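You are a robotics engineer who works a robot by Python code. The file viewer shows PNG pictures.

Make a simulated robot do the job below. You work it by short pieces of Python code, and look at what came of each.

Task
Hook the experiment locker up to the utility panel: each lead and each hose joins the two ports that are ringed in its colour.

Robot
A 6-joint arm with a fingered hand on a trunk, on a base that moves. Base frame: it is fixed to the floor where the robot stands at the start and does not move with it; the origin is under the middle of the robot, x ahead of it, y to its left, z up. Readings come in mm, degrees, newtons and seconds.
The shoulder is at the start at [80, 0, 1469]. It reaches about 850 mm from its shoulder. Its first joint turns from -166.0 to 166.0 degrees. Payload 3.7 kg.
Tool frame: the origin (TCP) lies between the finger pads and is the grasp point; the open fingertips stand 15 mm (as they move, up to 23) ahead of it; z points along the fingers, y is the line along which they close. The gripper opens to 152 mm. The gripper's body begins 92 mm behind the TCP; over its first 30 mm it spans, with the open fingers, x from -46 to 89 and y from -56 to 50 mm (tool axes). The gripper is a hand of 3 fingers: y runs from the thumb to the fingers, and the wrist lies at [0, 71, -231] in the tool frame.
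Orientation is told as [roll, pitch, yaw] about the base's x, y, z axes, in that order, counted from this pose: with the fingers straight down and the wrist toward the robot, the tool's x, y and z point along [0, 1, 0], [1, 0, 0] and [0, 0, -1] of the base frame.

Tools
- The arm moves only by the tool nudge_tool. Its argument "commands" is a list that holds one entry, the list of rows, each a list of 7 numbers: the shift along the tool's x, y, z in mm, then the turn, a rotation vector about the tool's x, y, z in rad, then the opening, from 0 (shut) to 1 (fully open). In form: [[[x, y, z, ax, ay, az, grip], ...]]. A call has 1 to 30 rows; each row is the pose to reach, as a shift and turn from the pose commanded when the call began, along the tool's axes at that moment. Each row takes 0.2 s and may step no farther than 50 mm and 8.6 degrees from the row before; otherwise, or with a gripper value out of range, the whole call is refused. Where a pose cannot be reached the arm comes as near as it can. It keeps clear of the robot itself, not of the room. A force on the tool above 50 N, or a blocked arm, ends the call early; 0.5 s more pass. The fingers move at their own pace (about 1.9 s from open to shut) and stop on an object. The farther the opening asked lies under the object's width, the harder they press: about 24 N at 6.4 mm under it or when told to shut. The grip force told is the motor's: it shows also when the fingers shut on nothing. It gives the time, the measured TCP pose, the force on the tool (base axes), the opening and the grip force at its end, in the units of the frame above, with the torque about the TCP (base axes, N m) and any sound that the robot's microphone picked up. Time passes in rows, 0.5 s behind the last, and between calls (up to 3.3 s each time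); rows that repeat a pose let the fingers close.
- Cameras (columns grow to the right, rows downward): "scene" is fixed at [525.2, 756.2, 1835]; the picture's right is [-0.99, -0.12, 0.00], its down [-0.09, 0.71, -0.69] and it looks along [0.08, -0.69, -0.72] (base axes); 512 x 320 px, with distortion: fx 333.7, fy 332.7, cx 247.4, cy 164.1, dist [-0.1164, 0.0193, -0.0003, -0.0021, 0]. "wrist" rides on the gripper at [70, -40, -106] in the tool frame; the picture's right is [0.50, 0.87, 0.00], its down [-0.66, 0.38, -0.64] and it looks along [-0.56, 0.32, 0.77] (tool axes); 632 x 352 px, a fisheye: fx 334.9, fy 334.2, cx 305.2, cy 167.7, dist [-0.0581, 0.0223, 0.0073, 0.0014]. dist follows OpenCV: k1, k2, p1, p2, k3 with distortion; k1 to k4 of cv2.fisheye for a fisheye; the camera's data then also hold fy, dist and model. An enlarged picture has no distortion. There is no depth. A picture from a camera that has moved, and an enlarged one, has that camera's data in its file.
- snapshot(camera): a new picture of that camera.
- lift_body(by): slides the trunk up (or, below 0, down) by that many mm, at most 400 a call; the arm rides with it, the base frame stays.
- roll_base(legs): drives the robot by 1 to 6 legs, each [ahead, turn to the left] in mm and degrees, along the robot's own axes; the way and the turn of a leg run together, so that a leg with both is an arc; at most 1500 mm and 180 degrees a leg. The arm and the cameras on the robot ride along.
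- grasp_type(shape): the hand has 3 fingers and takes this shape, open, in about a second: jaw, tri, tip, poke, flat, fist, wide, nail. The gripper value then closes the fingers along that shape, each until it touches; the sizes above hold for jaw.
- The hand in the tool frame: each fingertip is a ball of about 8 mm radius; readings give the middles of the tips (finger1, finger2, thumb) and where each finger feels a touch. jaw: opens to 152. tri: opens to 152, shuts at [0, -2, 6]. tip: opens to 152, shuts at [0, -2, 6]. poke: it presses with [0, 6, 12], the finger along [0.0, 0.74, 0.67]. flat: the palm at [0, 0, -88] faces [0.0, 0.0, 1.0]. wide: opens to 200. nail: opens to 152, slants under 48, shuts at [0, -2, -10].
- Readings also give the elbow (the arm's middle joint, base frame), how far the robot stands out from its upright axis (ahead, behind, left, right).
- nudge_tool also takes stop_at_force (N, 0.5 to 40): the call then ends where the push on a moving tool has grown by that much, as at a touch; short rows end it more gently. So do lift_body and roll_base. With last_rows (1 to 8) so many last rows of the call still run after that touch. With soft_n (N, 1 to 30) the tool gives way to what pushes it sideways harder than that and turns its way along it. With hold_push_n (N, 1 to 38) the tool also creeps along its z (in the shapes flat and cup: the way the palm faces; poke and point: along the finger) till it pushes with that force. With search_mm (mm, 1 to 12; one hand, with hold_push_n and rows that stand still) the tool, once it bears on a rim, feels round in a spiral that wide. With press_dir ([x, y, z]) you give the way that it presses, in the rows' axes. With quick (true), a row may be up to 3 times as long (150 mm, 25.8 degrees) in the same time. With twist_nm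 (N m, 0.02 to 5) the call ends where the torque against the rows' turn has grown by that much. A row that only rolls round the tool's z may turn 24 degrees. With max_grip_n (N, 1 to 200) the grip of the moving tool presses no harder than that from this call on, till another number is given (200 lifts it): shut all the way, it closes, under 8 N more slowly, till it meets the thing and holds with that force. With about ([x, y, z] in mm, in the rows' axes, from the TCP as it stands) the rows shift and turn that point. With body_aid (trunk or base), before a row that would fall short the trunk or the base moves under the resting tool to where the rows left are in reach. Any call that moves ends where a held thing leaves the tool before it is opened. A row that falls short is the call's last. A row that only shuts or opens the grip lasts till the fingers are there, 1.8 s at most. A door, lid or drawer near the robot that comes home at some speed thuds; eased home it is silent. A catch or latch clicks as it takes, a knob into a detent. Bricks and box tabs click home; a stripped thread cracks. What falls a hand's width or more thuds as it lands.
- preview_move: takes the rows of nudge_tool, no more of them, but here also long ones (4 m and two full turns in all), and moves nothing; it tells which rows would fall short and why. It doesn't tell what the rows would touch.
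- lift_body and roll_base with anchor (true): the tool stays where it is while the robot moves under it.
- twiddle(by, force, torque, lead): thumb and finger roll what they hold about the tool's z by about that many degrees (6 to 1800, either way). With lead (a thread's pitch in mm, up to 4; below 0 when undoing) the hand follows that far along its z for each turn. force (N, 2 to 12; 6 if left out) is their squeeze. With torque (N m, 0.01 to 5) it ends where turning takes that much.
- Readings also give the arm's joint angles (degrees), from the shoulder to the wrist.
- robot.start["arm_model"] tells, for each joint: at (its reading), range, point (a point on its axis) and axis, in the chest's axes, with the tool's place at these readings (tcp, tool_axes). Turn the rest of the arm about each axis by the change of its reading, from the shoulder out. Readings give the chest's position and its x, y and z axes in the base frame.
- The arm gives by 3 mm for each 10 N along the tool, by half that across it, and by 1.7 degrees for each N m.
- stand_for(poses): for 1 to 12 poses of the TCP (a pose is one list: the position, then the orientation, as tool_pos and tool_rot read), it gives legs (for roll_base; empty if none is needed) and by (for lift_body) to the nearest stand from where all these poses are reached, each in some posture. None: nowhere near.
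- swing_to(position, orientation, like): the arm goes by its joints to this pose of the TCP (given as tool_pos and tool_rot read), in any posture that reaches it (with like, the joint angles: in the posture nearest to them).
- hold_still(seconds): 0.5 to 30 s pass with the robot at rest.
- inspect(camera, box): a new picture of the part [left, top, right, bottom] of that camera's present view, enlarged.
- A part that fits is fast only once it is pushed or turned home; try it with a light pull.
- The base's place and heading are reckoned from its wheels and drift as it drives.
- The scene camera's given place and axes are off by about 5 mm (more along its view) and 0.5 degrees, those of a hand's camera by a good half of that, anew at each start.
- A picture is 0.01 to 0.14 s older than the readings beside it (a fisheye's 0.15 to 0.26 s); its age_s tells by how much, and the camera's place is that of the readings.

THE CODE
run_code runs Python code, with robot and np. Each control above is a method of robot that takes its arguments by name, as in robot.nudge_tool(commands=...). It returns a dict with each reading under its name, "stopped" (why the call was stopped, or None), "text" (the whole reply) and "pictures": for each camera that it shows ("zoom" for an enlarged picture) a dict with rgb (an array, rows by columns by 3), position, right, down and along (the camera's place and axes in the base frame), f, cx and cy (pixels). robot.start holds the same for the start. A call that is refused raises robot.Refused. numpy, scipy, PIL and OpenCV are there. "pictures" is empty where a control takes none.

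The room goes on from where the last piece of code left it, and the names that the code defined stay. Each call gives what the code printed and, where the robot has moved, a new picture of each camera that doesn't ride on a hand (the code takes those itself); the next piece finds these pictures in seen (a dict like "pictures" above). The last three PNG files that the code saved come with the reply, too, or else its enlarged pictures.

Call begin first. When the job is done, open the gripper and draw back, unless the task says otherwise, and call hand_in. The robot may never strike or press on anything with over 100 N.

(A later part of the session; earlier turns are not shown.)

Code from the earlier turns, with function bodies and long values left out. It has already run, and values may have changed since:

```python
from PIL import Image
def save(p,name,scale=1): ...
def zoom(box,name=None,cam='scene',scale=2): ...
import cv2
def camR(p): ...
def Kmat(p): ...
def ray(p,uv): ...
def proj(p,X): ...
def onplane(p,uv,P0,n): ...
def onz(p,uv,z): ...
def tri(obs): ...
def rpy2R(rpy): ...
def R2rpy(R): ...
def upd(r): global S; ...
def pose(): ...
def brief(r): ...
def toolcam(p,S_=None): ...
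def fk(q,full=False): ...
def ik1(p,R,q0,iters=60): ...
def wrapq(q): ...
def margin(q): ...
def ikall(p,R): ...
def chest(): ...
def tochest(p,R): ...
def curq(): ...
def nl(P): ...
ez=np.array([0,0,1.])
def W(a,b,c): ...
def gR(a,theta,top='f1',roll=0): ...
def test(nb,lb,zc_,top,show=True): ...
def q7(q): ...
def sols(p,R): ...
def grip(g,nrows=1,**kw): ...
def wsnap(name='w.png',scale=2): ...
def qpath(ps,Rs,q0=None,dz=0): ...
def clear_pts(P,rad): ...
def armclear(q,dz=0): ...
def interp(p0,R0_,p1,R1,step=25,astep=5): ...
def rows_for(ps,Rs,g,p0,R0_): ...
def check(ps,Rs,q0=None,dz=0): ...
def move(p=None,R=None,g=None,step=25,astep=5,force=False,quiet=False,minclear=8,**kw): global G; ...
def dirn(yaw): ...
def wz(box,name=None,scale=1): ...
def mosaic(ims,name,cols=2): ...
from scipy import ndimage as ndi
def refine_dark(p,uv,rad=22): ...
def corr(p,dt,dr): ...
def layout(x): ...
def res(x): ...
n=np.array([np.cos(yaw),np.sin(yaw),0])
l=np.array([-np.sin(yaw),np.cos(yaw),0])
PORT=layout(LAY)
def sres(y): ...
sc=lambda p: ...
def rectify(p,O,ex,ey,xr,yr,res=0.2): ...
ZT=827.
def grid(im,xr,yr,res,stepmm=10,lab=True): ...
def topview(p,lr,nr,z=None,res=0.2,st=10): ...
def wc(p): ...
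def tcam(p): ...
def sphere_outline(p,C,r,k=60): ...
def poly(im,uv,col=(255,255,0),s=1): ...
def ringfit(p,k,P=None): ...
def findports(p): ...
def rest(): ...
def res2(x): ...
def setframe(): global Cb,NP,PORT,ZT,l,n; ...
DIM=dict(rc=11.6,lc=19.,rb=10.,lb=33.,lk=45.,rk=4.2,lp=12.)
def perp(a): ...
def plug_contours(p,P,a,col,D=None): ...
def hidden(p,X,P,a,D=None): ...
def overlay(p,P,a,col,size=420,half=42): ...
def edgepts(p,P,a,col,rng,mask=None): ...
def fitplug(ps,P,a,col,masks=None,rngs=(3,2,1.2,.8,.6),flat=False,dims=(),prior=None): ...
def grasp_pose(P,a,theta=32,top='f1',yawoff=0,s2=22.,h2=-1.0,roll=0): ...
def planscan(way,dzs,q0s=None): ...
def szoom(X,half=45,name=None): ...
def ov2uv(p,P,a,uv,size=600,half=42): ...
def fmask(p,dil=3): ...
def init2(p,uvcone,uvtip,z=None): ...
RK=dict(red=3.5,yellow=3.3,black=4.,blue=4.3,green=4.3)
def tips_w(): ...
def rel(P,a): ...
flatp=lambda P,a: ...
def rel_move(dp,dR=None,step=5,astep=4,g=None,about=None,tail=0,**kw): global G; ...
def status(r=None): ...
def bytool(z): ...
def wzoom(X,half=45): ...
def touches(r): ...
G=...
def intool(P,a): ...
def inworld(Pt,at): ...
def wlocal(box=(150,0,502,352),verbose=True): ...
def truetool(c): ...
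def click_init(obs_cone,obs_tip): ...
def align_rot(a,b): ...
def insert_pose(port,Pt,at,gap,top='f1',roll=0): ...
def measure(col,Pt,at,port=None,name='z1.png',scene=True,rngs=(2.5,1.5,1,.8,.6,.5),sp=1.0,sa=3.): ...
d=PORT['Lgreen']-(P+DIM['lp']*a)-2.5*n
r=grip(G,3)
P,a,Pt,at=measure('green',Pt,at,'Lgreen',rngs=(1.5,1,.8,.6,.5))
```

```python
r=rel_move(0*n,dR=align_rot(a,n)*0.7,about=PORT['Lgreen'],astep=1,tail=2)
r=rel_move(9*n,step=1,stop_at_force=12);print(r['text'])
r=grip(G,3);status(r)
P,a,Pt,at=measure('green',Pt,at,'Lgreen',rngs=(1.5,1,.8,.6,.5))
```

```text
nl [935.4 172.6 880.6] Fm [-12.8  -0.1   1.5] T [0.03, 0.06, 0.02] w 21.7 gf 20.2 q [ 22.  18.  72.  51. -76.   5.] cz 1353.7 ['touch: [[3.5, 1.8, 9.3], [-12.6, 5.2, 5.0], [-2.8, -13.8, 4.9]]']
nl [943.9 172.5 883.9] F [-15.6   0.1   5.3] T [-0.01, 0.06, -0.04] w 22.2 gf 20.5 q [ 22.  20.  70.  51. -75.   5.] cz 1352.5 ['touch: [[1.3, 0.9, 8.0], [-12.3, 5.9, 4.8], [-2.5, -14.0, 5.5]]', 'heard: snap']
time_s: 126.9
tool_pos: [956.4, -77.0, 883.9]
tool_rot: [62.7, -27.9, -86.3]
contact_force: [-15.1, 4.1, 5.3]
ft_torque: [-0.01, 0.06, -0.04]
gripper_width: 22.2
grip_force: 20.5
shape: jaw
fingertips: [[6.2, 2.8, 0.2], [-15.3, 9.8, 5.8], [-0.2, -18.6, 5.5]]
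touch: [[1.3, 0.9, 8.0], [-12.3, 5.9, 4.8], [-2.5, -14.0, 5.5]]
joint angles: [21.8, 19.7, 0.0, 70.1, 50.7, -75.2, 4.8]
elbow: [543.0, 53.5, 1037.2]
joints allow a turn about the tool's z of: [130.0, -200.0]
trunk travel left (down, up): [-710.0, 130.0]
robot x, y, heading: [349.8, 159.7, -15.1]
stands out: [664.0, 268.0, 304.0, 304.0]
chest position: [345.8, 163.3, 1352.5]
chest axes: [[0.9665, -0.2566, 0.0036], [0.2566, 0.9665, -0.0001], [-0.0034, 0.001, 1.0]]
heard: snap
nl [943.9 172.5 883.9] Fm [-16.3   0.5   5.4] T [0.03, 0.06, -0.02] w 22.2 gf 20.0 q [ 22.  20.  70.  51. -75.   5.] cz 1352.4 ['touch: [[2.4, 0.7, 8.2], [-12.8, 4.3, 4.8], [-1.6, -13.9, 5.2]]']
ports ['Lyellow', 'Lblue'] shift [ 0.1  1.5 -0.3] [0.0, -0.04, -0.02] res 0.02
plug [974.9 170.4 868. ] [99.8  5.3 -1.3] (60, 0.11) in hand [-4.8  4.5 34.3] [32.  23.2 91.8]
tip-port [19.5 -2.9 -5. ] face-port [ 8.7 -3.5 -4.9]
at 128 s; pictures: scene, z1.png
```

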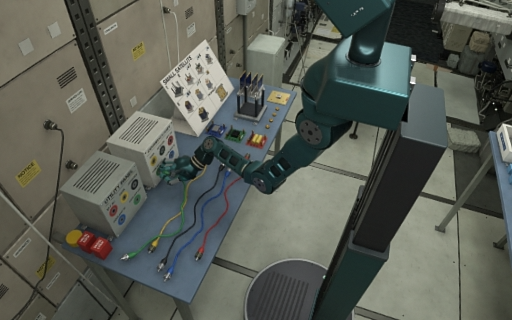

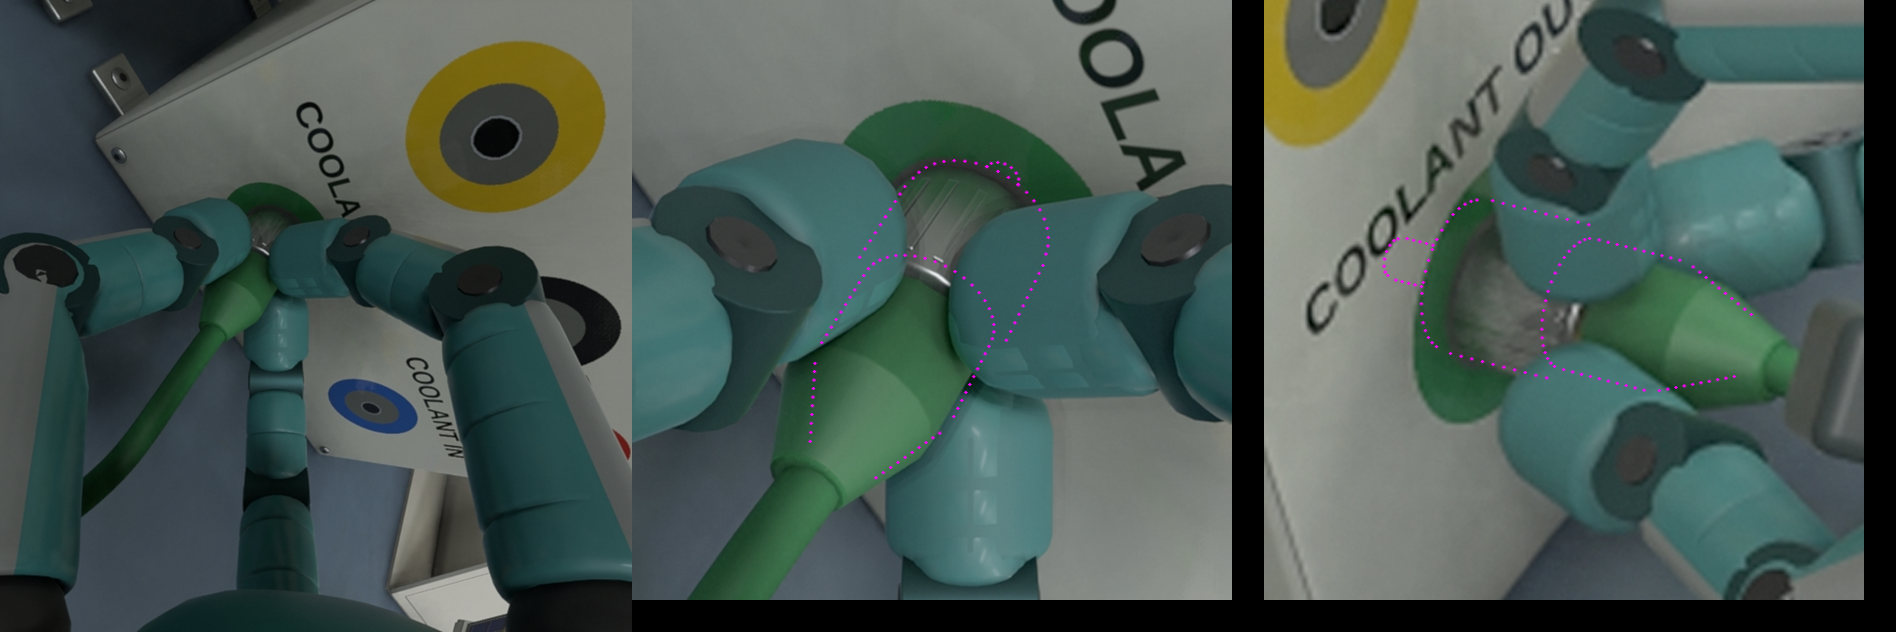

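```python
def Fnl(r): return nl(np.array(r.get('mean force',r['contact_force'])))
for i in range(6):
    F=Fnl(r)
    if F[0]>2.5: break
    d=min(6,max(1.5,(3.2-F[0])*0.5))
    r=rel_move(-d*n+np.clip(F[2]*0.15,-1,1)*ez,step=2,tail=3)
def seated(col,port,name=None):
    DIM['rk']=RK[col]
    zs=szoom(PORT[port]-20*n,40)
    P,a,e=fitplug([zs],PORT[port],n,col,[fmask(zs,2)],rngs=(2,1.5,1,.8),prior=lambda P,a:list(np.cross(P-PORT[port],n)*2)+list((a-n)*5))
    print(port,'face-port',nl(P-PORT[port]),nl(a*100),e)
    return overlay(zs,PORT[port],n,col,600)
im1=seated('green','Lgreen')
G=0.3;r=grip(G,2);status(r)
t,R=pose()
rel_move(-35*n+22*ez,step=6)
im2=seated('green','Lgreen');zw=wzoom(PORT['Lgreen']-15*n,50)
mosaic([im1,im2,zw],'z1.png',3)
```

```text
nl [945.1 174.2 883.3] Fm [-5.9  0.3  3.3] T [0.01, 0.03, -0.02] w 21.9 gf 20.0 q [ 22.  19.  71.  51. -75.   5.] cz 1353.1 ['touch: [[2.4, 1.0, 7.1], [-13.1, 4.6, 5.6], [-1.6, -14.3, 4.8]]']
nl [942.3 173.5 883.8] Fm [1.  0.9 3.1] T [-0.01, -0.04, -0.1] w 21.3 gf 20.2 q [ 22.  19.  72.  51. -75.   5.] cz 1352.6 ['touch: [[2.1, 0.9, 7.2], [-12.7, 4.2, 6.4], [-1.9, -13.3, 5.3]]']
nl [942.  173.3 883.8] Fm [2.6 1.2 2.9] T [0.0, -0.09, -0.06] w 21.1 gf 20.1 q [ 22.  19.  72.  51. -75.   5.] cz 1352.1 ['touch: [[2.4, 1.2, 8.3], [-12.8, 4.0, 5.6], [-1.5, -14.5, 5.3]]']
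Lgreen face-port [-0.7 -0.   0. ] [100.   -0.4  -2.5] (29, 0.08)
nl [942.  172.7 887.6] Fm [-0.9  0.1 -1.3] T [-0.02, -0.02, 0.01] w 44.9 gf 0.1 q [ 22.  18.  73.  51. -76.   6.] cz 1353.6 ['touch: [[21.6, 17.5, 14.7], -, -]']
nl [905.2 172.6 905.6] F [ 0.3 -0.2 -0.2] T [0.0, 0.01, 0.02] w 45.4 gf 0.0 q [ 24.  12.  86.  50. -82.   9.] cz 1353.6 []
Lgreen face-port [-0.5 -0.1  0. ] [99.9 -1.  -4.5] (89, 0.11)
at 136 s; pictures: scene, z1.png
```

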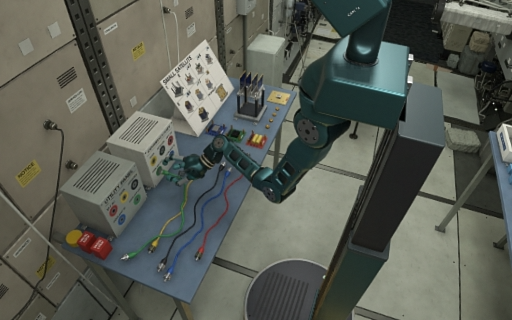

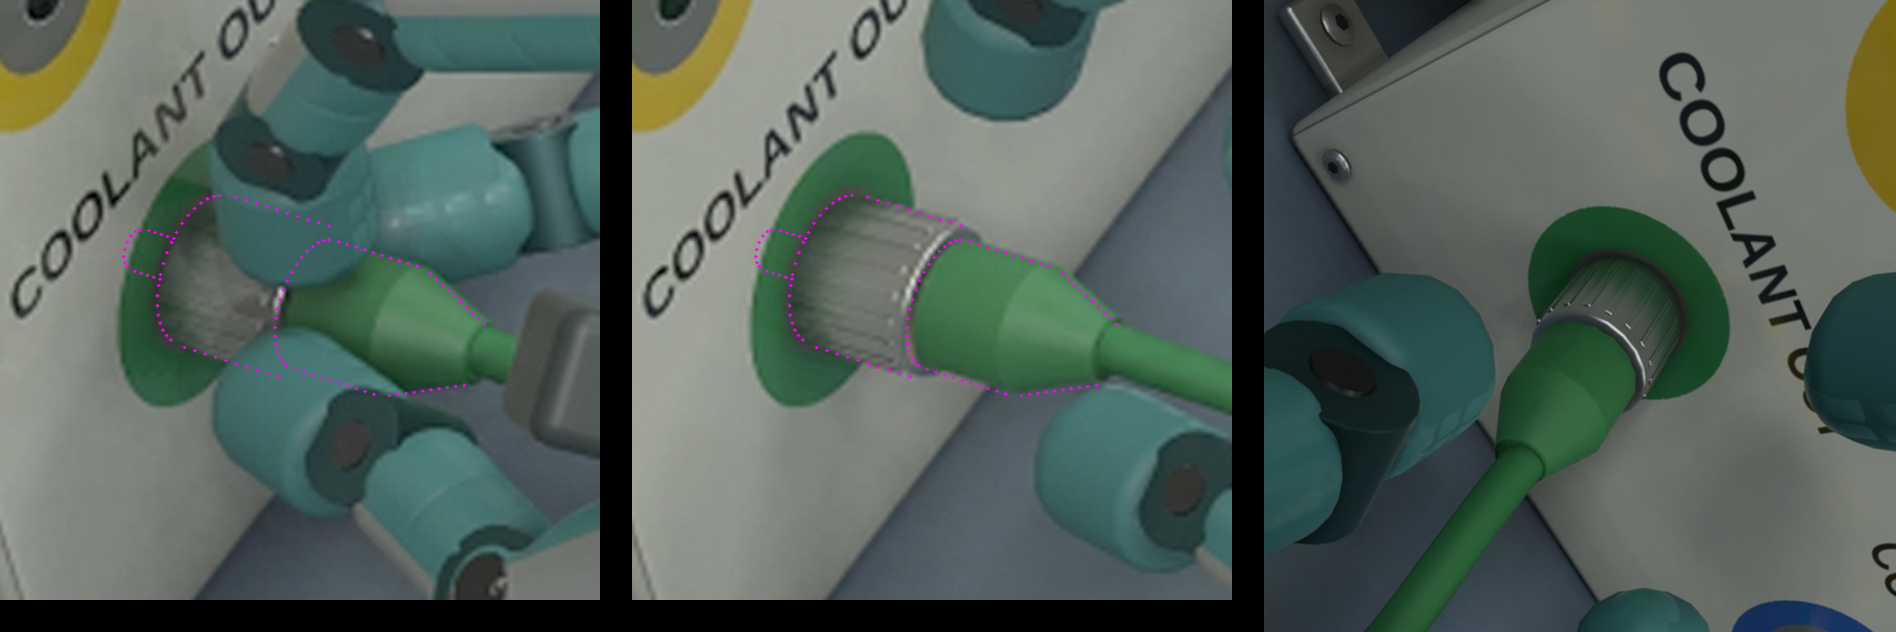

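```python
t,R=pose()
move(t+70*ez-40*n,R,step=15)
move(W(830,60,1010),gR(dirn(-30),35))
def tableview(name='z1.png'):
    za_=sc(robot.inspect(camera='scene',box=[95,195,235,300])['pictures']['zoom'])
    zb_=sc(robot.inspect(camera='scene',box=[135,135,265,225])['pictures']['zoom'])
    lr,nr=(-130,620),(600,1000)
    A=rectify(za_,W(0,0,ZT+8),-l,n,(-lr[1],-lr[0]),nr,0.5);B=rectify(zb_,W(0,0,ZT+8),-l,n,(-lr[1],-lr[0]),nr,0.5)
    m=ndi.binary_erosion(A.sum(2)>0,iterations=4,border_value=1);A[~m]=B[~m]
    Image.fromarray(grid(A,(-lr[1],-lr[0]),nr,0.5,50)).save(name)
tableview()
```

```text
nl [864.9 171.8 975.5] F [ 0.4  0.1 -0.1] T [-0.01, 0.01, 0.01] w 45.4 gf 0.1 q [ 27.   8. 107.  51. -95.  21.] cz 1353.6 []
nl [ 829.9   61.1 1010.1] F [-0.8 -0.1  0. ] T [0.02, -0.02, 0.02] w 45.5 gf 0.0 q [ 30.  11. 120.  34. -98.  59.] cz 1353.6 []
at 140 s; pictures: scene, z1.png
```

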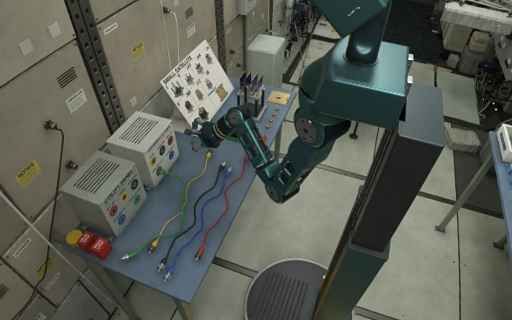

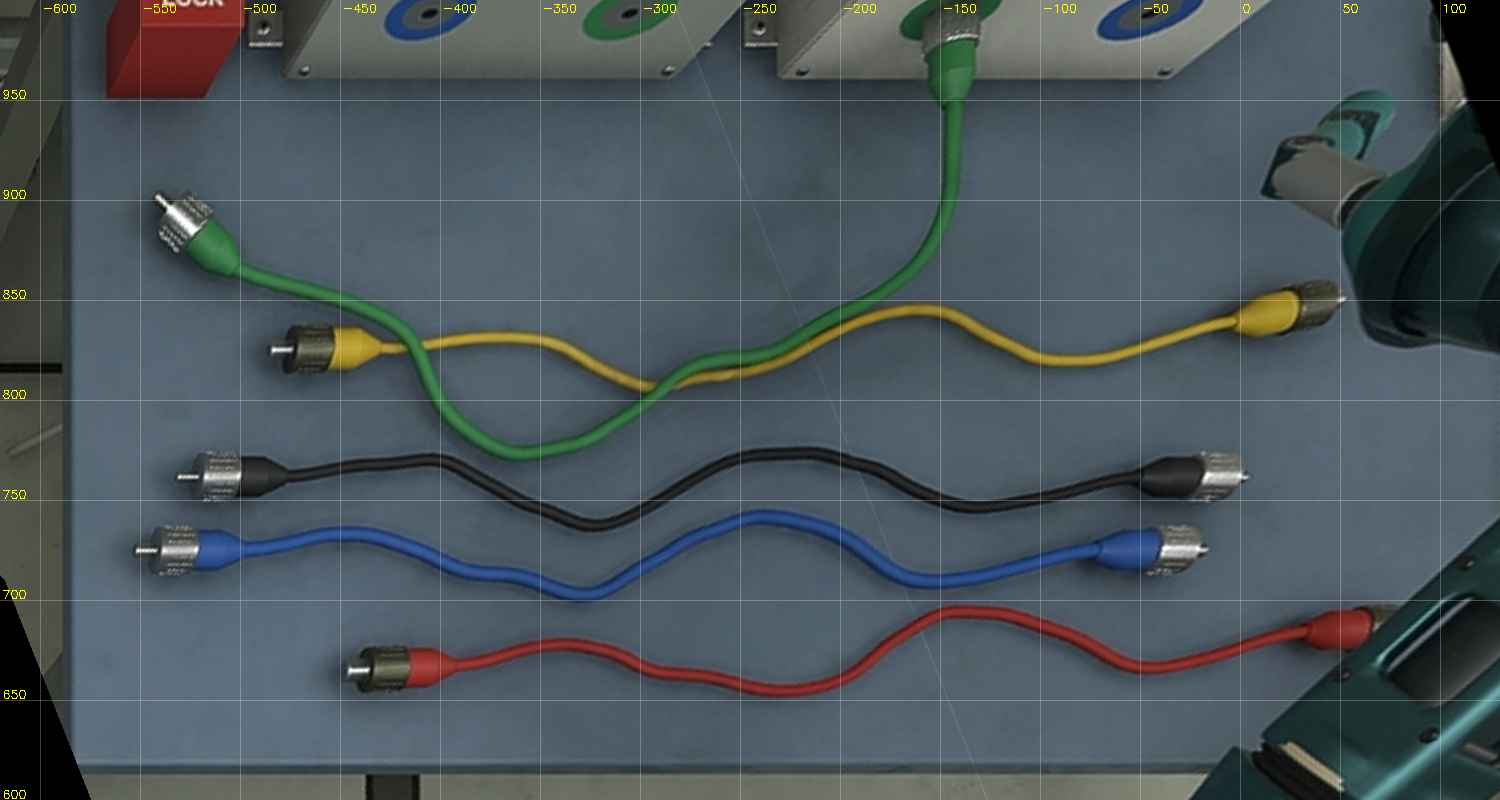

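```python
def locate(col,nl0,yaw0,name='z1.png'):
    DIM['rk']=RK[col]
    P0=W(*nl0,ZT+11);a0=dirn(yaw0);z=szoom(P0-15*a0,45)
    pr=lambda P,a:[(P[2]-ZT-11)*1]*10+[a[2]*30]*10
    P,a,e=fitplug([z],P0,a0,col,[fmask(z,2)],rngs=(4,3,2.5,1.5,1,.8),prior=pr)
    print(col,nl(P),'yaw',yawof(a),e);mosaic([overlay(z,P,a,col,600)],name,1);return P,a
def yawof(a): return round(float(np.degrees(np.arctan2(a@l,a@n))),1)
P,a=locate('green',(894,535),50)
def plan_pair(P,a,port,top='f1',yawoff=0,dzs=(-50,0,50,100),theta=32):
    pg,Rg=grasp_pose(P,a,theta,top,yawoff=yawoff,s2=24,h2=-3)
    pi_,Ri=grasp_pose(PORT[port],n,27,top)
    planscan([(pg+60*ez,Rg),(pg,Rg),(pg+60*ez,Rg),(pi_-50*n+10*ez,Ri),(pi_+10*n,Ri)],dzs)
for top in('f1','th'):
    for yo in(0,-8): print(top,yo);plan_pair(P,a,'Ugreen',top,yo)
```

```text
green [893.1 535.9 835.8] yaw 47.2 (94, 0.04)
f1 0
cz 1304 [-13.  25.  82.  47. -97.  19.] {'ok': True, 'margin': np.float64(17.7), 'clear': array([131., 126., 112.,  80.,  27.,  70.]), 'qend': array([ -3.,  16.,  89.,  35., -68.,  41.])} maxstep 6.0
cz 1354 [-13.  25.  73.  47. -90.  11.] {'ok': True, 'margin': np.float64(24.8), 'clear': array([176., 151., 112.,  80.,  27.,  70.]), 'qend': array([ -3.,  16.,  79.,  38., -59.,  34.])} maxstep 6.0
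cz 1404 [-13.  26.  60.  47. -82.   3.] {'ok': True, 'margin': np.float64(32.1), 'clear': array([220., 176., 112.,  80.,  27.,  70.]), 'qend': array([ -3.,  17.,  66.,  43., -50.,  24.])} maxstep 11.0
cz 1454 [-13.  30.  40.  50. -72.  -9.] {'ok': False, 'margin': np.float64(12.8), 'clear': array([267., 203., 113.,  97.,  41.,  70.]), 'qend': array([ -3.,  22.,  46.,  54., -41.,   9.])} maxstep 16.0
f1 -8
cz 1304 [-15.  22.  88.  45. -92.  27.] {'ok': True, 'margin': np.float64(23.3), 'clear': array([132., 123., 121.,  80.,  27.,  70.]), 'qend': array([ -3.,  16.,  89.,  35., -68.,  41.])} maxstep 6.0
cz 1354 [-15.  21.  79.  45. -84.  20.] {'ok': True, 'margin': np.float64(30.6), 'clear': array([176., 149., 121.,  80.,  27.,  70.]), 'qend': array([ -3.,  16.,  79.,  38., -59.,  34.])} maxstep 6.0
cz 1404 [-15.  22.  67.  46. -77.  12.] {'ok': True, 'margin': np.float64(38.5), 'clear': array([220., 176., 121.,  80.,  27.,  70.]), 'qend': array([ -3.,  17.,  66.,  43., -50.,  24.])} maxstep 8.0
cz 1454 [-15.  25.  50.  49. -68.   1.] {'ok': False, 'margin': np.float64(12.3), 'clear': array([267., 203., 129.,  88.,  34.,  70.]), 'qend': array([ -3.,  22.,  46.,  54., -41.,   9.])} maxstep 17.0
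th 0
cz 1304 [-16.  10.  86.  95. -31.  89.] {'ok': True, 'margin': np.float64(-70.4), 'clear': array([145.,  70.,  31.,  48.,  27.,  61.]), 'qend': array([-13.,   9.,  78., 220., -20., -41.])} maxstep 39.0
cz 1304 [-16.  10.  86. -85.  31. -91.] {'ok': True, 'margin': np.float64(-64.5), 'clear': array([145.,  70.,  31.,  48.,  27.,  61.]), 'qend': array([ -13.,    9.,   78.,   40.,   20., -221.])} maxstep 39.0
cz 1354 [-16.  11.  74. 113. -33.  68.] {'ok': True, 'margin': np.float64(-51.7), 'clear': array([178.,  97.,  31.,  48.,  27.,  61.]), 'qend': array([-13.,  12.,  63., 206., -31., -26.])} maxstep 16.0
cz 1354 [ -16.   11.   74.  -67.   33. -112.] {'ok': True, 'margin': np.float64(-44.2), 'clear': array([178.,  97.,  31.,  48.,  27.,  61.]), 'qend': array([ -13.,   12.,   63.,   26.,   31., -206.])} maxstep 16.0
cz 1404 [-16.  15.  57. 128. -40.  49.] {'ok': False, 'margin': np.float64(-41.6), 'clear': array([222., 132.,  35.,  52.,  31.,  61.]), 'qend': array([-13.,  19.,  39., 198., -46., -16.])} maxstep 17.0
cz 1404 [ -16.   15.   57.  -52.   40. -131.] {'ok': False, 'margin': np.float64(-41.4), 'clear': array([223., 138.,  35.,  51.,  31.,  61.]), 'qend': array([ -13.,   42.,  -12.,   13.,   74., -187.])} maxstep 25.0
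cz 1454 [-16.  25.  26. 142. -55.  29.] {'ok': False, 'margin': np.float64(-35.2), 'clear': array([268., 164.,  56.,  79.,  64.,  61.]), 'qend': array([-13.,  32.,   3., 193., -68.,  -7.])} maxstep 21.0
th -8
cz 1304 [-21.   8.  89.  94. -18.  88.] {'ok': True, 'margin': np.float64(-70.4), 'clear': array([150.,  73.,  31.,  48.,  27.,  71.]), 'qend': array([-13.,   9.,  78., 220., -20., -41.])} maxstep 42.0
cz 1304 [-21.   8.  89. -86.  18. -92.] {'ok': True, 'margin': np.float64(-64.6), 'clear': array([150.,  73.,  31.,  48.,  27.,  71.]), 'qend': array([ -13.,    9.,   78.,   40.,   20., -221.])} maxstep 42.0
cz 1354 [-21.   9.  77. 124. -22.  57.] {'ok': True, 'margin': np.float64(-51.7), 'clear': array([182.,  97.,  31.,  48.,  27.,  71.]), 'qend': array([-13.,  12.,  63., 206., -31., -26.])} maxstep 16.0
cz 1354 [ -21.    9.   77.  -56.   22. -123.] {'ok': True, 'margin': np.float64(-44.2), 'clear': array([182.,  97.,  31.,  48.,  27.,  71.]), 'qend': array([ -13.,   12.,   63.,   26.,   31., -206.])} maxstep 16.0
cz 1404 [ -21.   12.   61.  -37.   31. -144.] {'ok': True, 'margin': np.float64(-32.3), 'clear': array([222., 132.,  31.,  48.,  27.,  71.]), 'qend': array([ -13.,   19.,   39.,   18.,   46., -196.])} maxstep 17.0
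cz 1404 [-21.  12.  61. 143. -31.  36.] {'ok': True, 'margin': np.float64(-41.6), 'clear': array([222., 132.,  31.,  48.,  27.,  71.]), 'qend': array([-13.,  19.,  39., 198., -46., -16.])} maxstep 18.0
cz 1454 [-21.  20.  36. 155. -46.  21.] {'ok': False, 'margin': np.float64(-31.8), 'clear': array([271., 171.,  56.,  79.,  64.,  75.]), 'qend': array([-13.,  22.,  26., 194., -56., -11.])} maxstep 40.0
cz 1454 [ -21.   20.   36.  -25.   46. -159.] {'ok': False, 'margin': np.float64(-25.6), 'clear': array([272., 171.,  56.,  79.,  64.,  75.]), 'qend': array([ -13.,   23.,   25.,   14.,   56., -191.])} maxstep 40.0
at 140 s; pictures: z1.png
```

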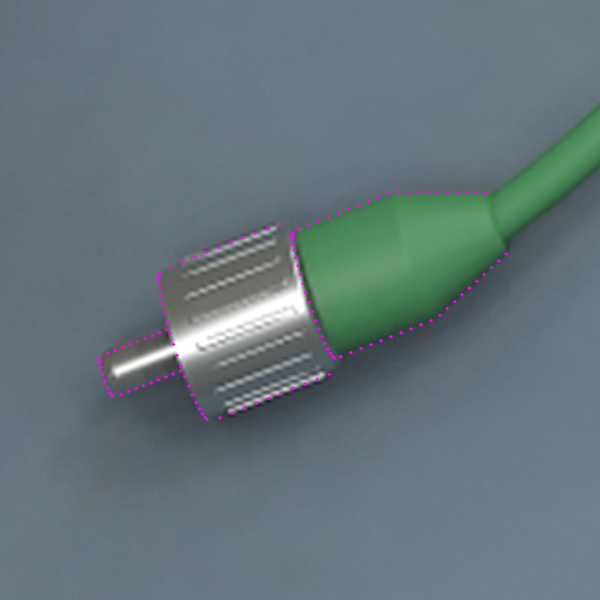

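```python
def fit_on_table(col,P,a,name='z1.png',rngs=(4,3,2.5,1.5,1,.8,.6,.5)):
    DIM['rk']=RK[col]
    zw=wzoom(P-15*a,40);P0=P.copy();a0=a.copy()
    P,a,e=fitplug([zw],P,a,col,[fmask(zw)],rngs=rngs,prior=lambda P,a:[a[2]*30]*5+list((P-P0)*.06)+list((a-a0)*3))
    print('plug',nl(P),'yaw',yawof(a),e,'tips rel',rel(P,a).round(1).tolist())
    return P,a,overlay(zw,P,a,col,600)
def approach(col,P,a,theta=32,top='f1',yawoff=0,g=0.24,high=60):
    pg,Rg=grasp_pose(P,a,theta,top,yawoff=yawoff,s2=25,h2=-3)
    move(pg+high*ez,Rg,g=g,step=20);move(pg+25*ez,Rg,step=10);move(pg+12*ez,Rg,step=5);rest()
    P,a,im=fit_on_table(col,P,a)
    zs=szoom(P-15*a,60)
    mosaic([im,cv2.resize(zs['rgb'],None,fx=1.875,fy=1.875)],'z1.png',2)
    return P,a
move(W(830,300,1000),gR(dirn(10),33))
P,a=approach('green',P,a,33)
```

```text
nl [830.4 297.7 997.7] F [-0.2  0.1 -1. ] T [-0.02, -0.01, -0.01] w 45.5 gf 0.0 q [   7.    6.  123.   43. -102.   45.] cz 1353.6 []
nl [880.  519.7 905.9] F [0.1 0.1 0.1] T [-0.01, 0.0, -0.02] w 38.1 gf 0.0 q [-14.  25.  73.  46. -90.  12.] cz 1352.7 []
nl [876.6 519.1 869.4] F [-0.4 -0.6 -0.3] T [0.02, 0.0, 0.0] w 38.1 gf 0.0 q [-14.  25.  65.  46. -86.   7.] cz 1352.7 []
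nl [875.6 518.  858.2] F [0.1 0.5 0. ] T [0.03, -0.01, 0.02] w 38.1 gf 0.1 q [-13.  25.  62.  47. -84.   5.] cz 1352.7 []
plug [899.4 533.6 828.2] yaw 48.2 (64, 0.11) tips rel [[-7.9, 5.7, 48.8], [-30.4, -15.8, 16.1], [-28.7, 30.7, 15.3]]
at 148 s; pictures: scene, z1.png
```

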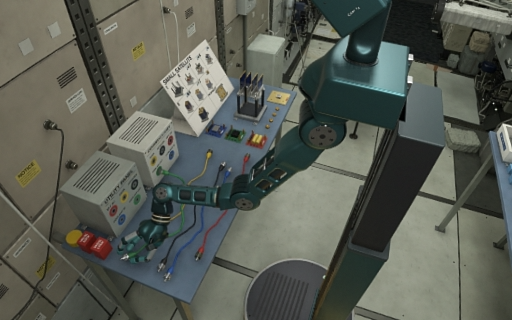

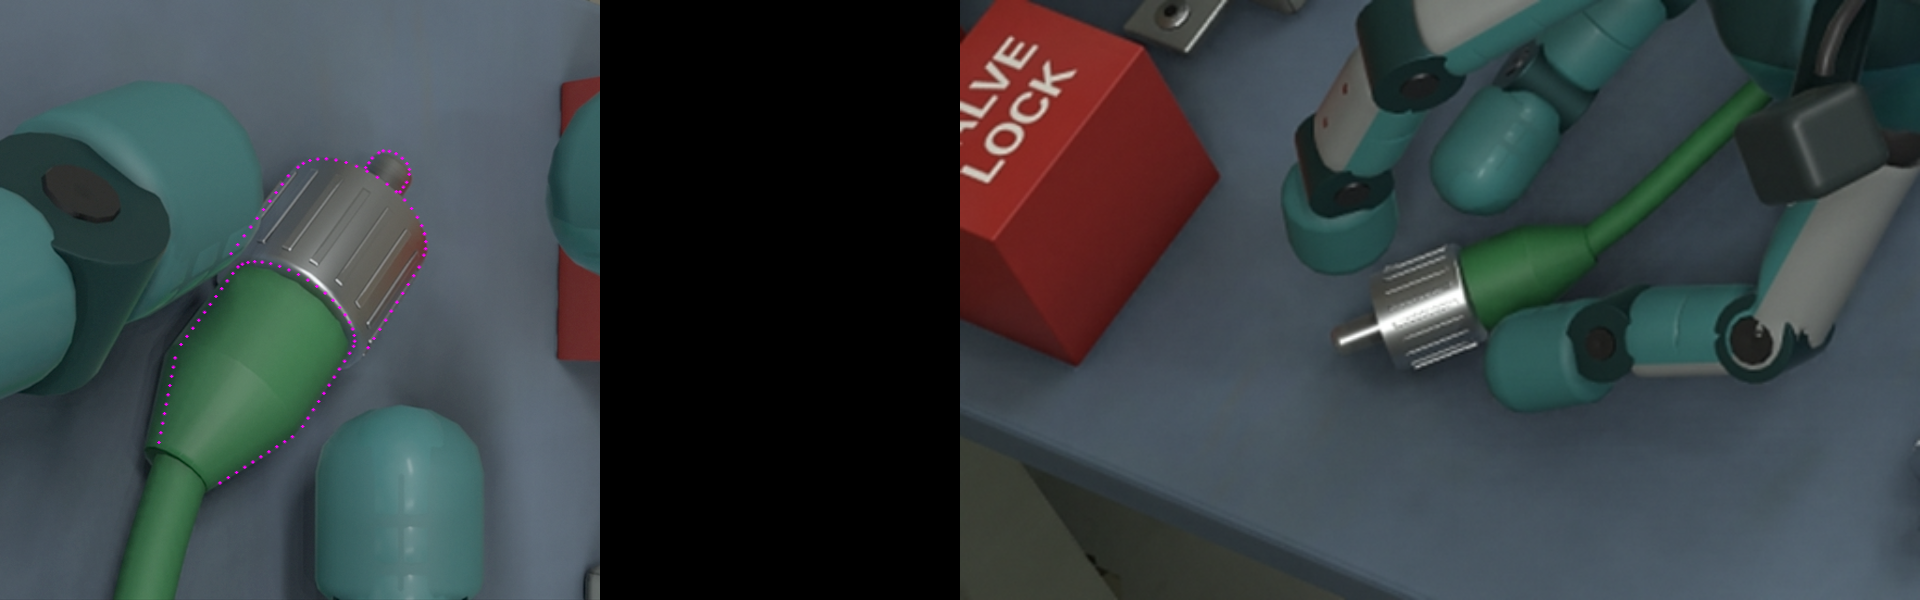

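```python
def fit_on_table(col,P,a,rngs=(3,2.5,1.5,1,.8,.6,.5),z0=None):
    DIM['rk']=RK[col];z0=ZT+9.7 if z0 is None else z0
    zw=wzoom(P-15*a,40);P0=P.copy();a0=a.copy();P0[2]=z0
    P,a,e=fitplug([zw],P0,a,col,[fmask(zw)],rngs=rngs,prior=lambda P,a:[a[2]*30]*5+[(P[2]-z0)*.15]*12+list((P-P0)*.06)+list((a-a0)*3))
    print('plug',nl(P),'yaw',yawof(a),e,'tips rel',rel(P,a).round(1).tolist())
    return P,a,overlay(zw,P,a,col,600)
Ps,as_=locate('green',(893,536),47,'z2.png');print(rel(Ps,as_))
P,a,im=fit_on_table('green',Ps,as_);mosaic([im],'z1.png',1)
```

```text
green [893.2 535.8 835.8] yaw 46.6 (83, 0.1)
[[ -5.4  -0.4  41.1]
 [-27.3 -22.5   8.3]
 [-27.   23.9   7.6]]
plug [892.7 532.2 834.3] yaw 46.0 (64, 0.12) tips rel [[-2.5, 1.6, 42.6], [-24.2, -20.7, 9.9], [-24.3, 25.8, 9.1]]
at 148 s; pictures: z2.png, z1.png
```

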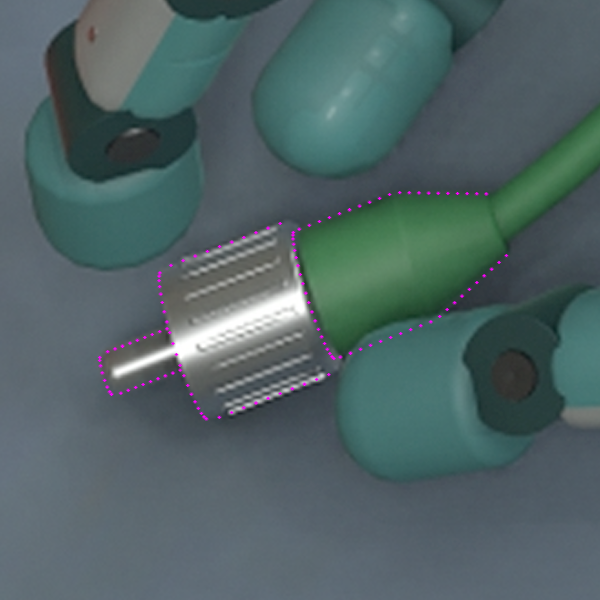

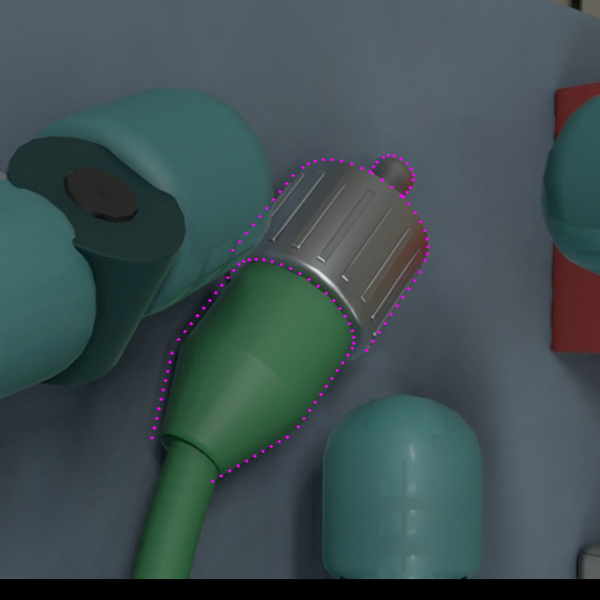

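```python
def centre(P,a,s2=25.5,h=None,**kw):
    m=rel(P,a)[[i for i in range(3) if i!=np.argmax(rel(P,a)[:,2])]].mean(0);left=np.cross(ez,a)
    return rel_move((-s2-m[0])*a-m[1]*left+(0 if h is None else h-m[2])*ez,step=3,tail=1,**kw)
centre(P-1*ez+0.7*a-0.7*np.cross(ez,a),a,h=3,g=0.21)
P,a,im1=fit_on_table('green',P,a,z0=833)
```

```text
nl [875.8 516.  850.2] F [0.5 0.2 0.6] T [0.0, 0.02, 0.02] w 30.9 gf 0.2 q [-13.  26.  60.  47. -83.   3.] cz 1352.7 []
plug [892.1 533.1 833. ] yaw 42.6 (46, 0.07) tips rel [[-5.9, -0.8, 33.2], [-23.0, -22.3, 3.9], [-26.4, 18.7, 3.7]]
at 149 s; pictures: scene, 211_zoom.png
```

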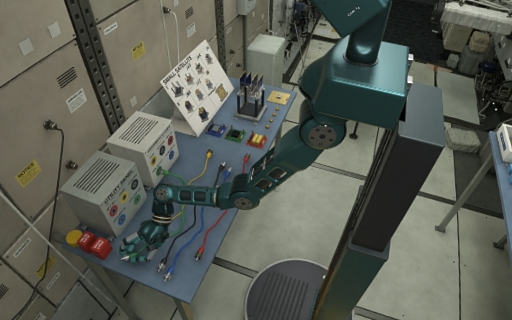

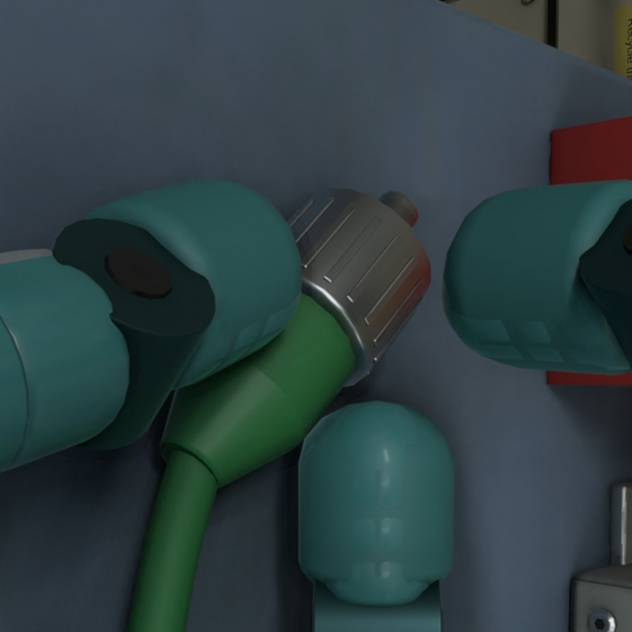

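```python
mosaic([im1],'z1.png',1)
```

```text
at 149 s; pictures: z1.png
```

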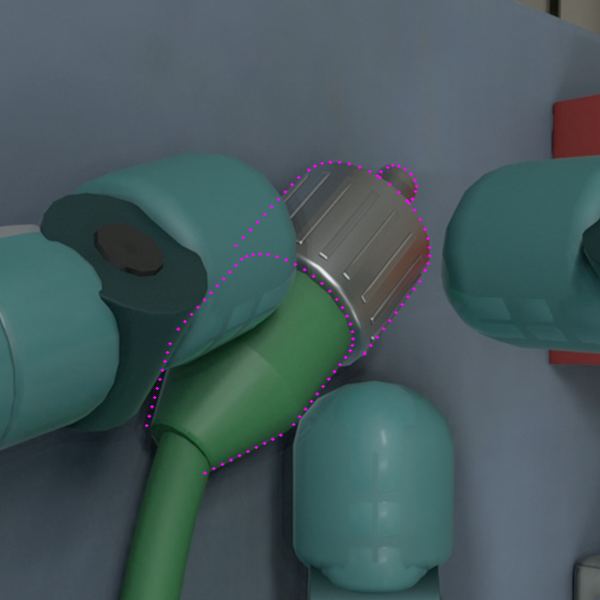

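```python
left=np.cross(ez,a)
rel_move(-0.8*a+0.8*left-1*ez,step=3,g=0.185,tail=2,max_grip_n=200)
r=rel_move(-9*ez,step=1,stop_at_force=3.5)
r=grip(G,4);status(r)
P,a,im1=fit_on_table('green',P,a,z0=833,rngs=(1.5,1,.8,.6))
mosaic([im1],'z1.png',1)
```

```text
nl [875.5 516.  849.9] Fm [ 0.2  0.2 -0.1] T [-0.01, 0.02, 0.0] w 26.9 gf 0.1 q [-13.  26.  60.  47. -83.   3.] cz 1352.7 []
nl [876.1 515.4 842.2] F [-0.2  0.1  0.3] T [0.02, -0.01, -0.04] w 27.2 gf 0.0 q [-13.  26.  57.  47. -81.   2.] cz 1354.0 ['touch: [-, -, [-4.8, -23.0, 14.0]]']
nl [876.1 515.3 841.7] Fm [0.1 0.  1.3] T [0.02, -0.05, -0.01] w 29.1 gf 0.1 q [-13.  26.  57.  47. -81.   2.] cz 1354.0 ['touch: [-, [-27.2, 10.0, 11.8], -]']
plug [892.4 532.2 832.7] yaw 43.5 (51, 0.1) tips rel [[-6.7, -0.6, 24.5], [-23.4, -19.5, -3.7], [-26.3, 17.7, -2.0]]
at 153 s; pictures: scene, z1.png
```

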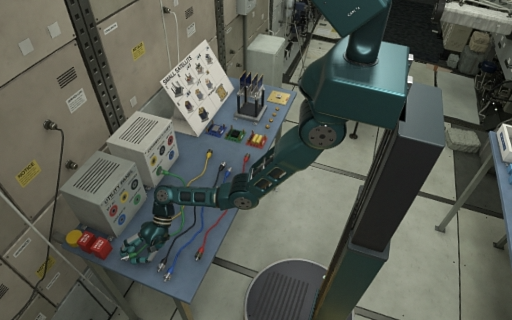

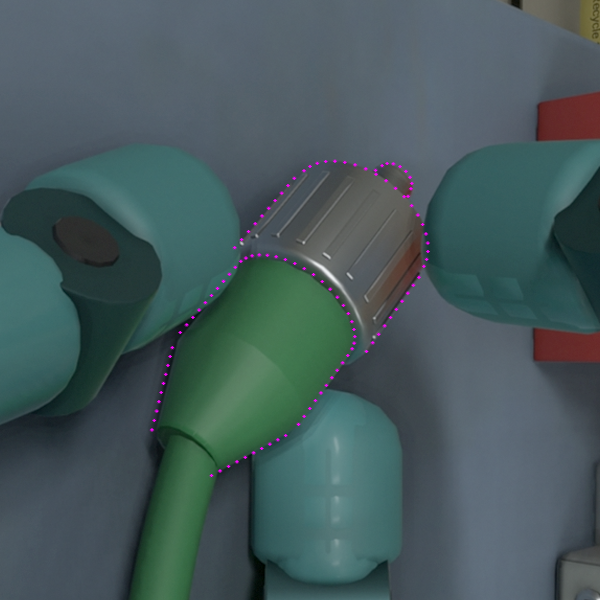

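```python
rel_move(-1.5*ez,step=1,tail=2)
G=0.135;r=grip(G,4,max_grip_n=200);status(r);print(r['fingertips'])
z3=wzoom(P-15*a,40)
r=rel_move(14*ez,step=3,tail=2);print(r['fingertips'])
z4=wzoom(P-15*a+12*ez,40)
mosaic([z3,z4],'z1.png',2)
```

```text
nl [876.4 515.3 840.9] Fm [-1.1 -0.5  4.7] T [0.01, 0.03, 0.01] w 28.4 gf 0.1 q [-13.  26.  56.  47. -81.   1.] cz 1353.1 ['touch: [-, [-25.9, 9.9, 11.5], [-5.0, -23.0, 14.7]]']
nl [877.3 516.5 842.2] Fm [-0.7  0.6  3.4] T [0.05, -0.09, 0.01] w 26.7 gf 23.5 q [-13.  26.  56.  48. -81.   1.] cz 1353.1 ['touch: [[4.9, 5.7, 8.9], [-11.5, 6.0, 3.1], [-2.2, -14.0, 4.4]]']
[[8.5, 5.2, 1.1], [-16.4, 9.2, 4.1], [-0.2, -18.8, 3.8]]
nl [876.4 513.8 853.3] Fm [-0.   0.6 -0.2] T [-0.01, 0.03, -0.01] w 25.0 gf 12.0 q [-13.  26.  61.  47. -83.   4.] cz 1353.2 ['touch: [[1.8, 1.5, 4.0], [-11.6, 6.2, 4.4], [-1.6, -14.4, 3.9]]']
[[8.7, 3.6, 0.9], [-16.0, 9.0, 4.3], [-0.2, -19.3, 5.2]]
at 157 s; pictures: scene, z1.png
```

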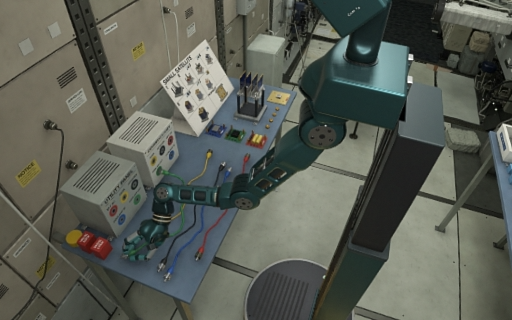

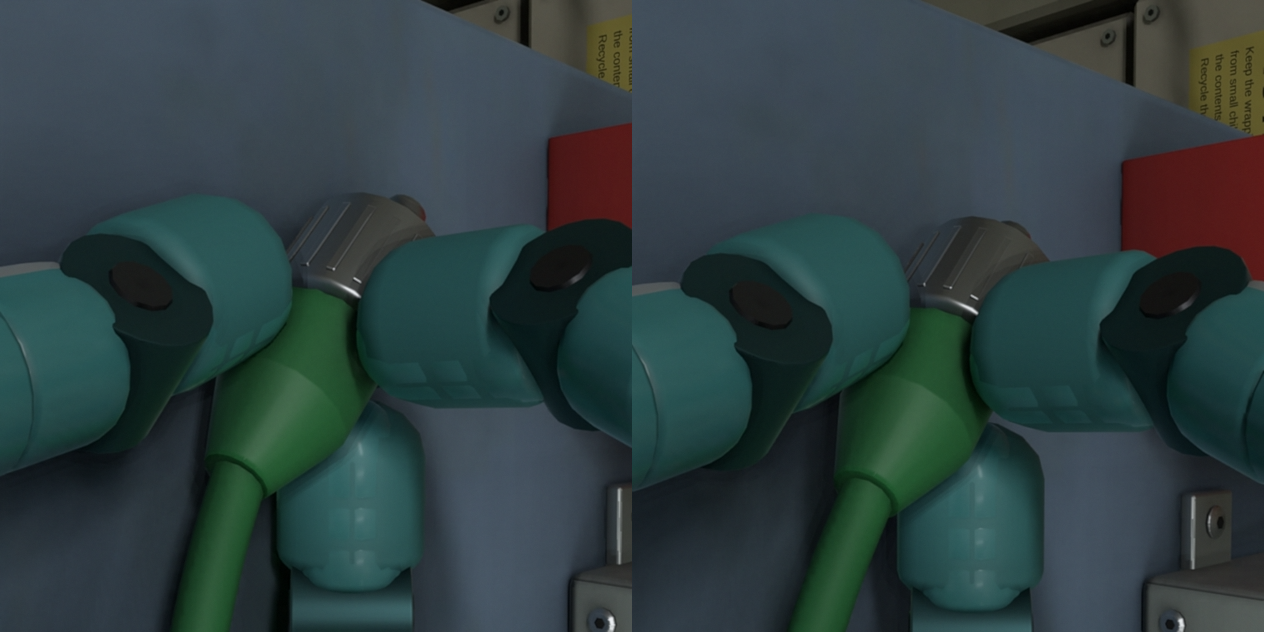

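```python
G=0.0;r=grip(0.0,6,max_grip_n=16);status(r);print(r['fingertips'])
r=upd(robot.hold_still(seconds=2));status(r);print(r['fingertips'])
z3=wzoom(P-15*a+12*ez,40)
assert r['grip_force']>8 and r['gripper_width']>17
Pt,at=np.array([0.,3,27.]),np.array([.28,.2,.94]);at/=np.linalg.norm(at)
t,R=pose()
move(t+65*ez-25*n-15*l,R,step=12)
move(W(865,350,925),gR(dirn(35),28),step=15);rest()
P,a=inworld(Pt,at)
y,cw=wlocal();zw=corr(wzoom(P-15*a,40),y[:3],y[3:]);zs=szoom(P-15*a,45,'z2.png')
mosaic([z3,zw,overlay(zs,P,a,'green',600)],'z1.png',3)
```

```text
nl [876.4 513.8 853.3] Fm [-0.  -0.1 -0.2] T [-0.01, 0.02, 0.0] w 25.1 gf 11.2 q [-13.  26.  61.  47. -83.   4.] cz 1353.2 ['touch: [[4.0, 2.5, 5.6], [-12.1, 4.8, 3.9], [-1.3, -13.4, 4.1]]']
[[8.5, 4.8, 3.6], [-16.0, 9.0, 4.3], [-0.2, -19.3, 5.2]]
nl [876.4 513.8 853.3] Fm [-0.1  0.  -0.3] T [-0.01, -0.03, -0.02] w 26.2 gf 11.1 q [-13.  26.  61.  47. -83.   4.] cz 1353.2 ['touch: [[4.4, 2.1, 5.5], [-11.6, 4.9, 4.5], [-2.0, -14.2, 3.5]]']
[[9.5, 6.0, 2.5], [-16.0, 9.0, 4.3], [-0.2, -19.3, 5.2]]
nl [850.7 500.4 917.4] F [-0.6 -0.3  0.6] T [-0.04, 0.02, -0.03] w 26.2 gf 11.2 q [-12.  20.  85.  47. -96.  16.] cz 1353.2 ['touch: [[5.4, 2.4, 3.7], [-13.0, 5.3, 4.4], [-0.9, -13.1, 3.8]]']
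nl [867.8 349.  926. ] F [ 0.1 -0.2 -0.2] T [0.0, 0.05, -0.07] w 26.0 gf 10.9 q [   8.   14.   92.   51. -100.    9.] cz 1353.2 ['touch: [[5.4, 2.6, 4.1], [-11.3, 4.6, 4.0], [-1.1, -13.1, 4.6]]']
ports ['Uyellow', 'Ublue', 'Lyellow', 'Lgreen'] shift [-1.3  1.4  0.1] [0.05, -0.04, -0.06] res 0.03
at 165 s; pictures: scene, z2.png, z1.png
```

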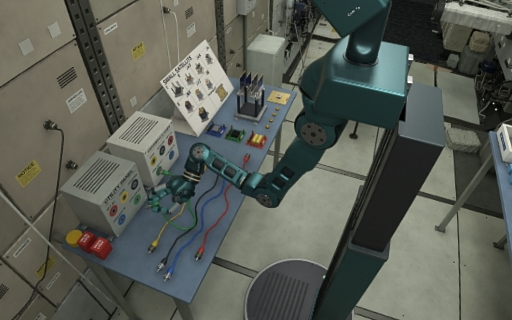

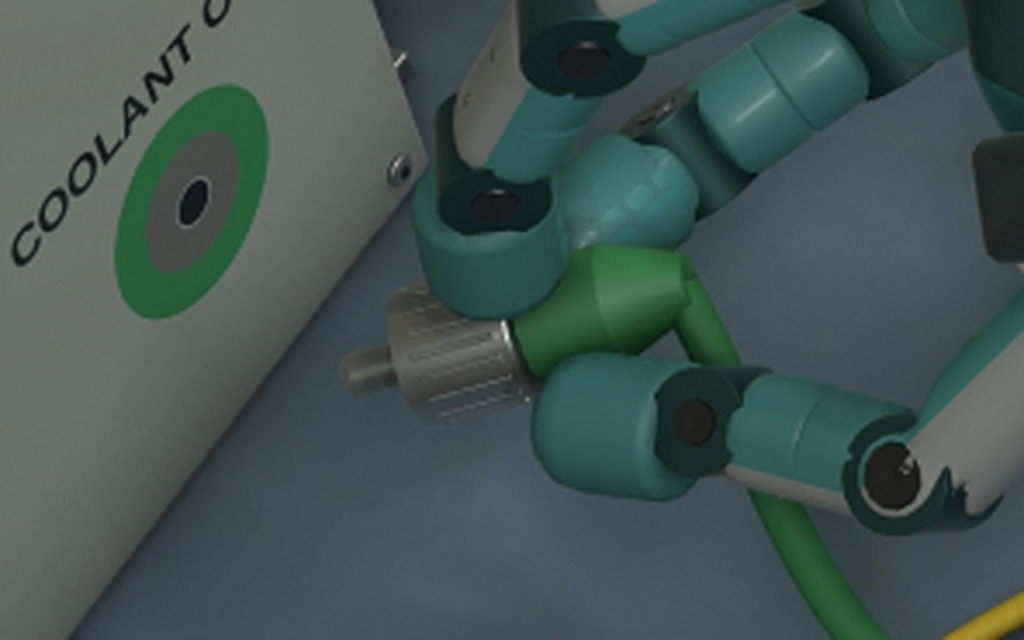

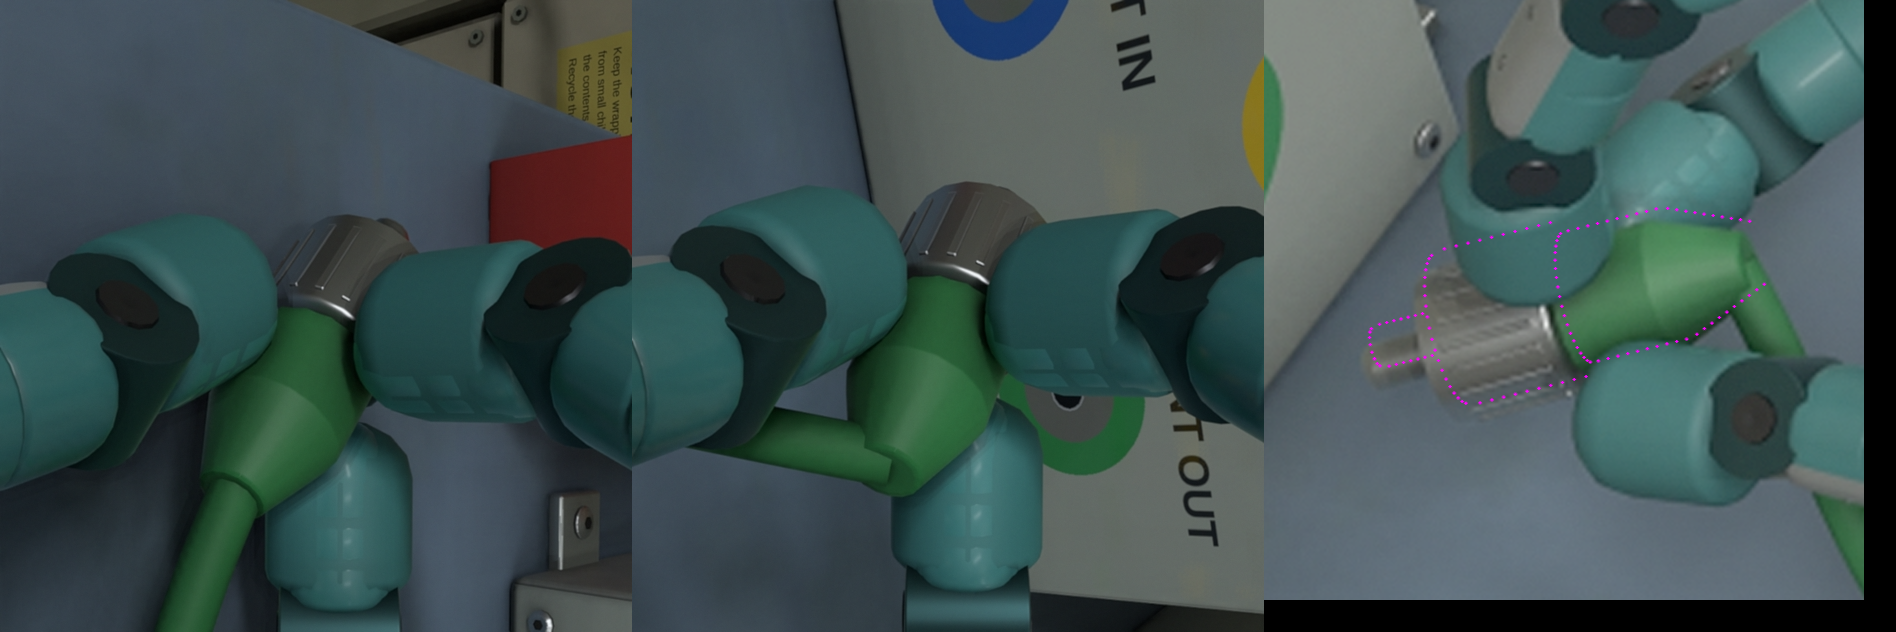

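```python
def init_scene(zs,uvtip,uvcone,zw,uvconew):
    c,e=tri([(zs,uvcone),(zw,uvconew)]);d=ray(zs,uvtip);o=zs['position'];L=DIM['lk']+DIM['lp']
    b=(c-o)@d;h2=L*L-(np.linalg.norm(c-o)**2-b*b)
    t,R=pose();cand=[o+d*(b+s*np.sqrt(max(h2,0))) for s in(1,-1)];T=max(cand,key=lambda T:(T-c)@R[:,2]);a=(T-c)/np.linalg.norm(T-c)
    return c+DIM['lk']*a,a
P0,a0=init_scene(zs,(343/2,375/2),(688/2,280/2),zw,(897-632,468));print(nl(P0),nl(a0*100))
for a0_ in(a0,a):
    P0_=P0-DIM['lk']*a0+DIM['lk']*a0_
    P6,a6,e=fitplug([zw,zs],P0_,a0_,'green',[fmask(zw),fmask(zs,2)],rngs=(3,2,1.5,1,.8,.6,.5));print(nl(P6),nl(a6*100),e)
tt,RR=truetool(cw);Pt,at=RR.T@(P6-tt),RR.T@a6;print(Pt,at*100)
mosaic([overlay(zw,P6,a6,'green',600),overlay(zs,P6,a6,'green',600)],'z1.png',2)
```

```text
[887.4 366.  917.5] [ 81.6  55.2 -17.1]
[887.9 364.8 915.4] [ 82.5  52.5 -20.9] (85, 0.05)
[888.  364.8 915.4] [ 82.6  52.5 -20.7] (85, 0.05)
[ 2.   2.  27.5] [21.8 17.7 96. ]
at 165 s; pictures: z1.png
```

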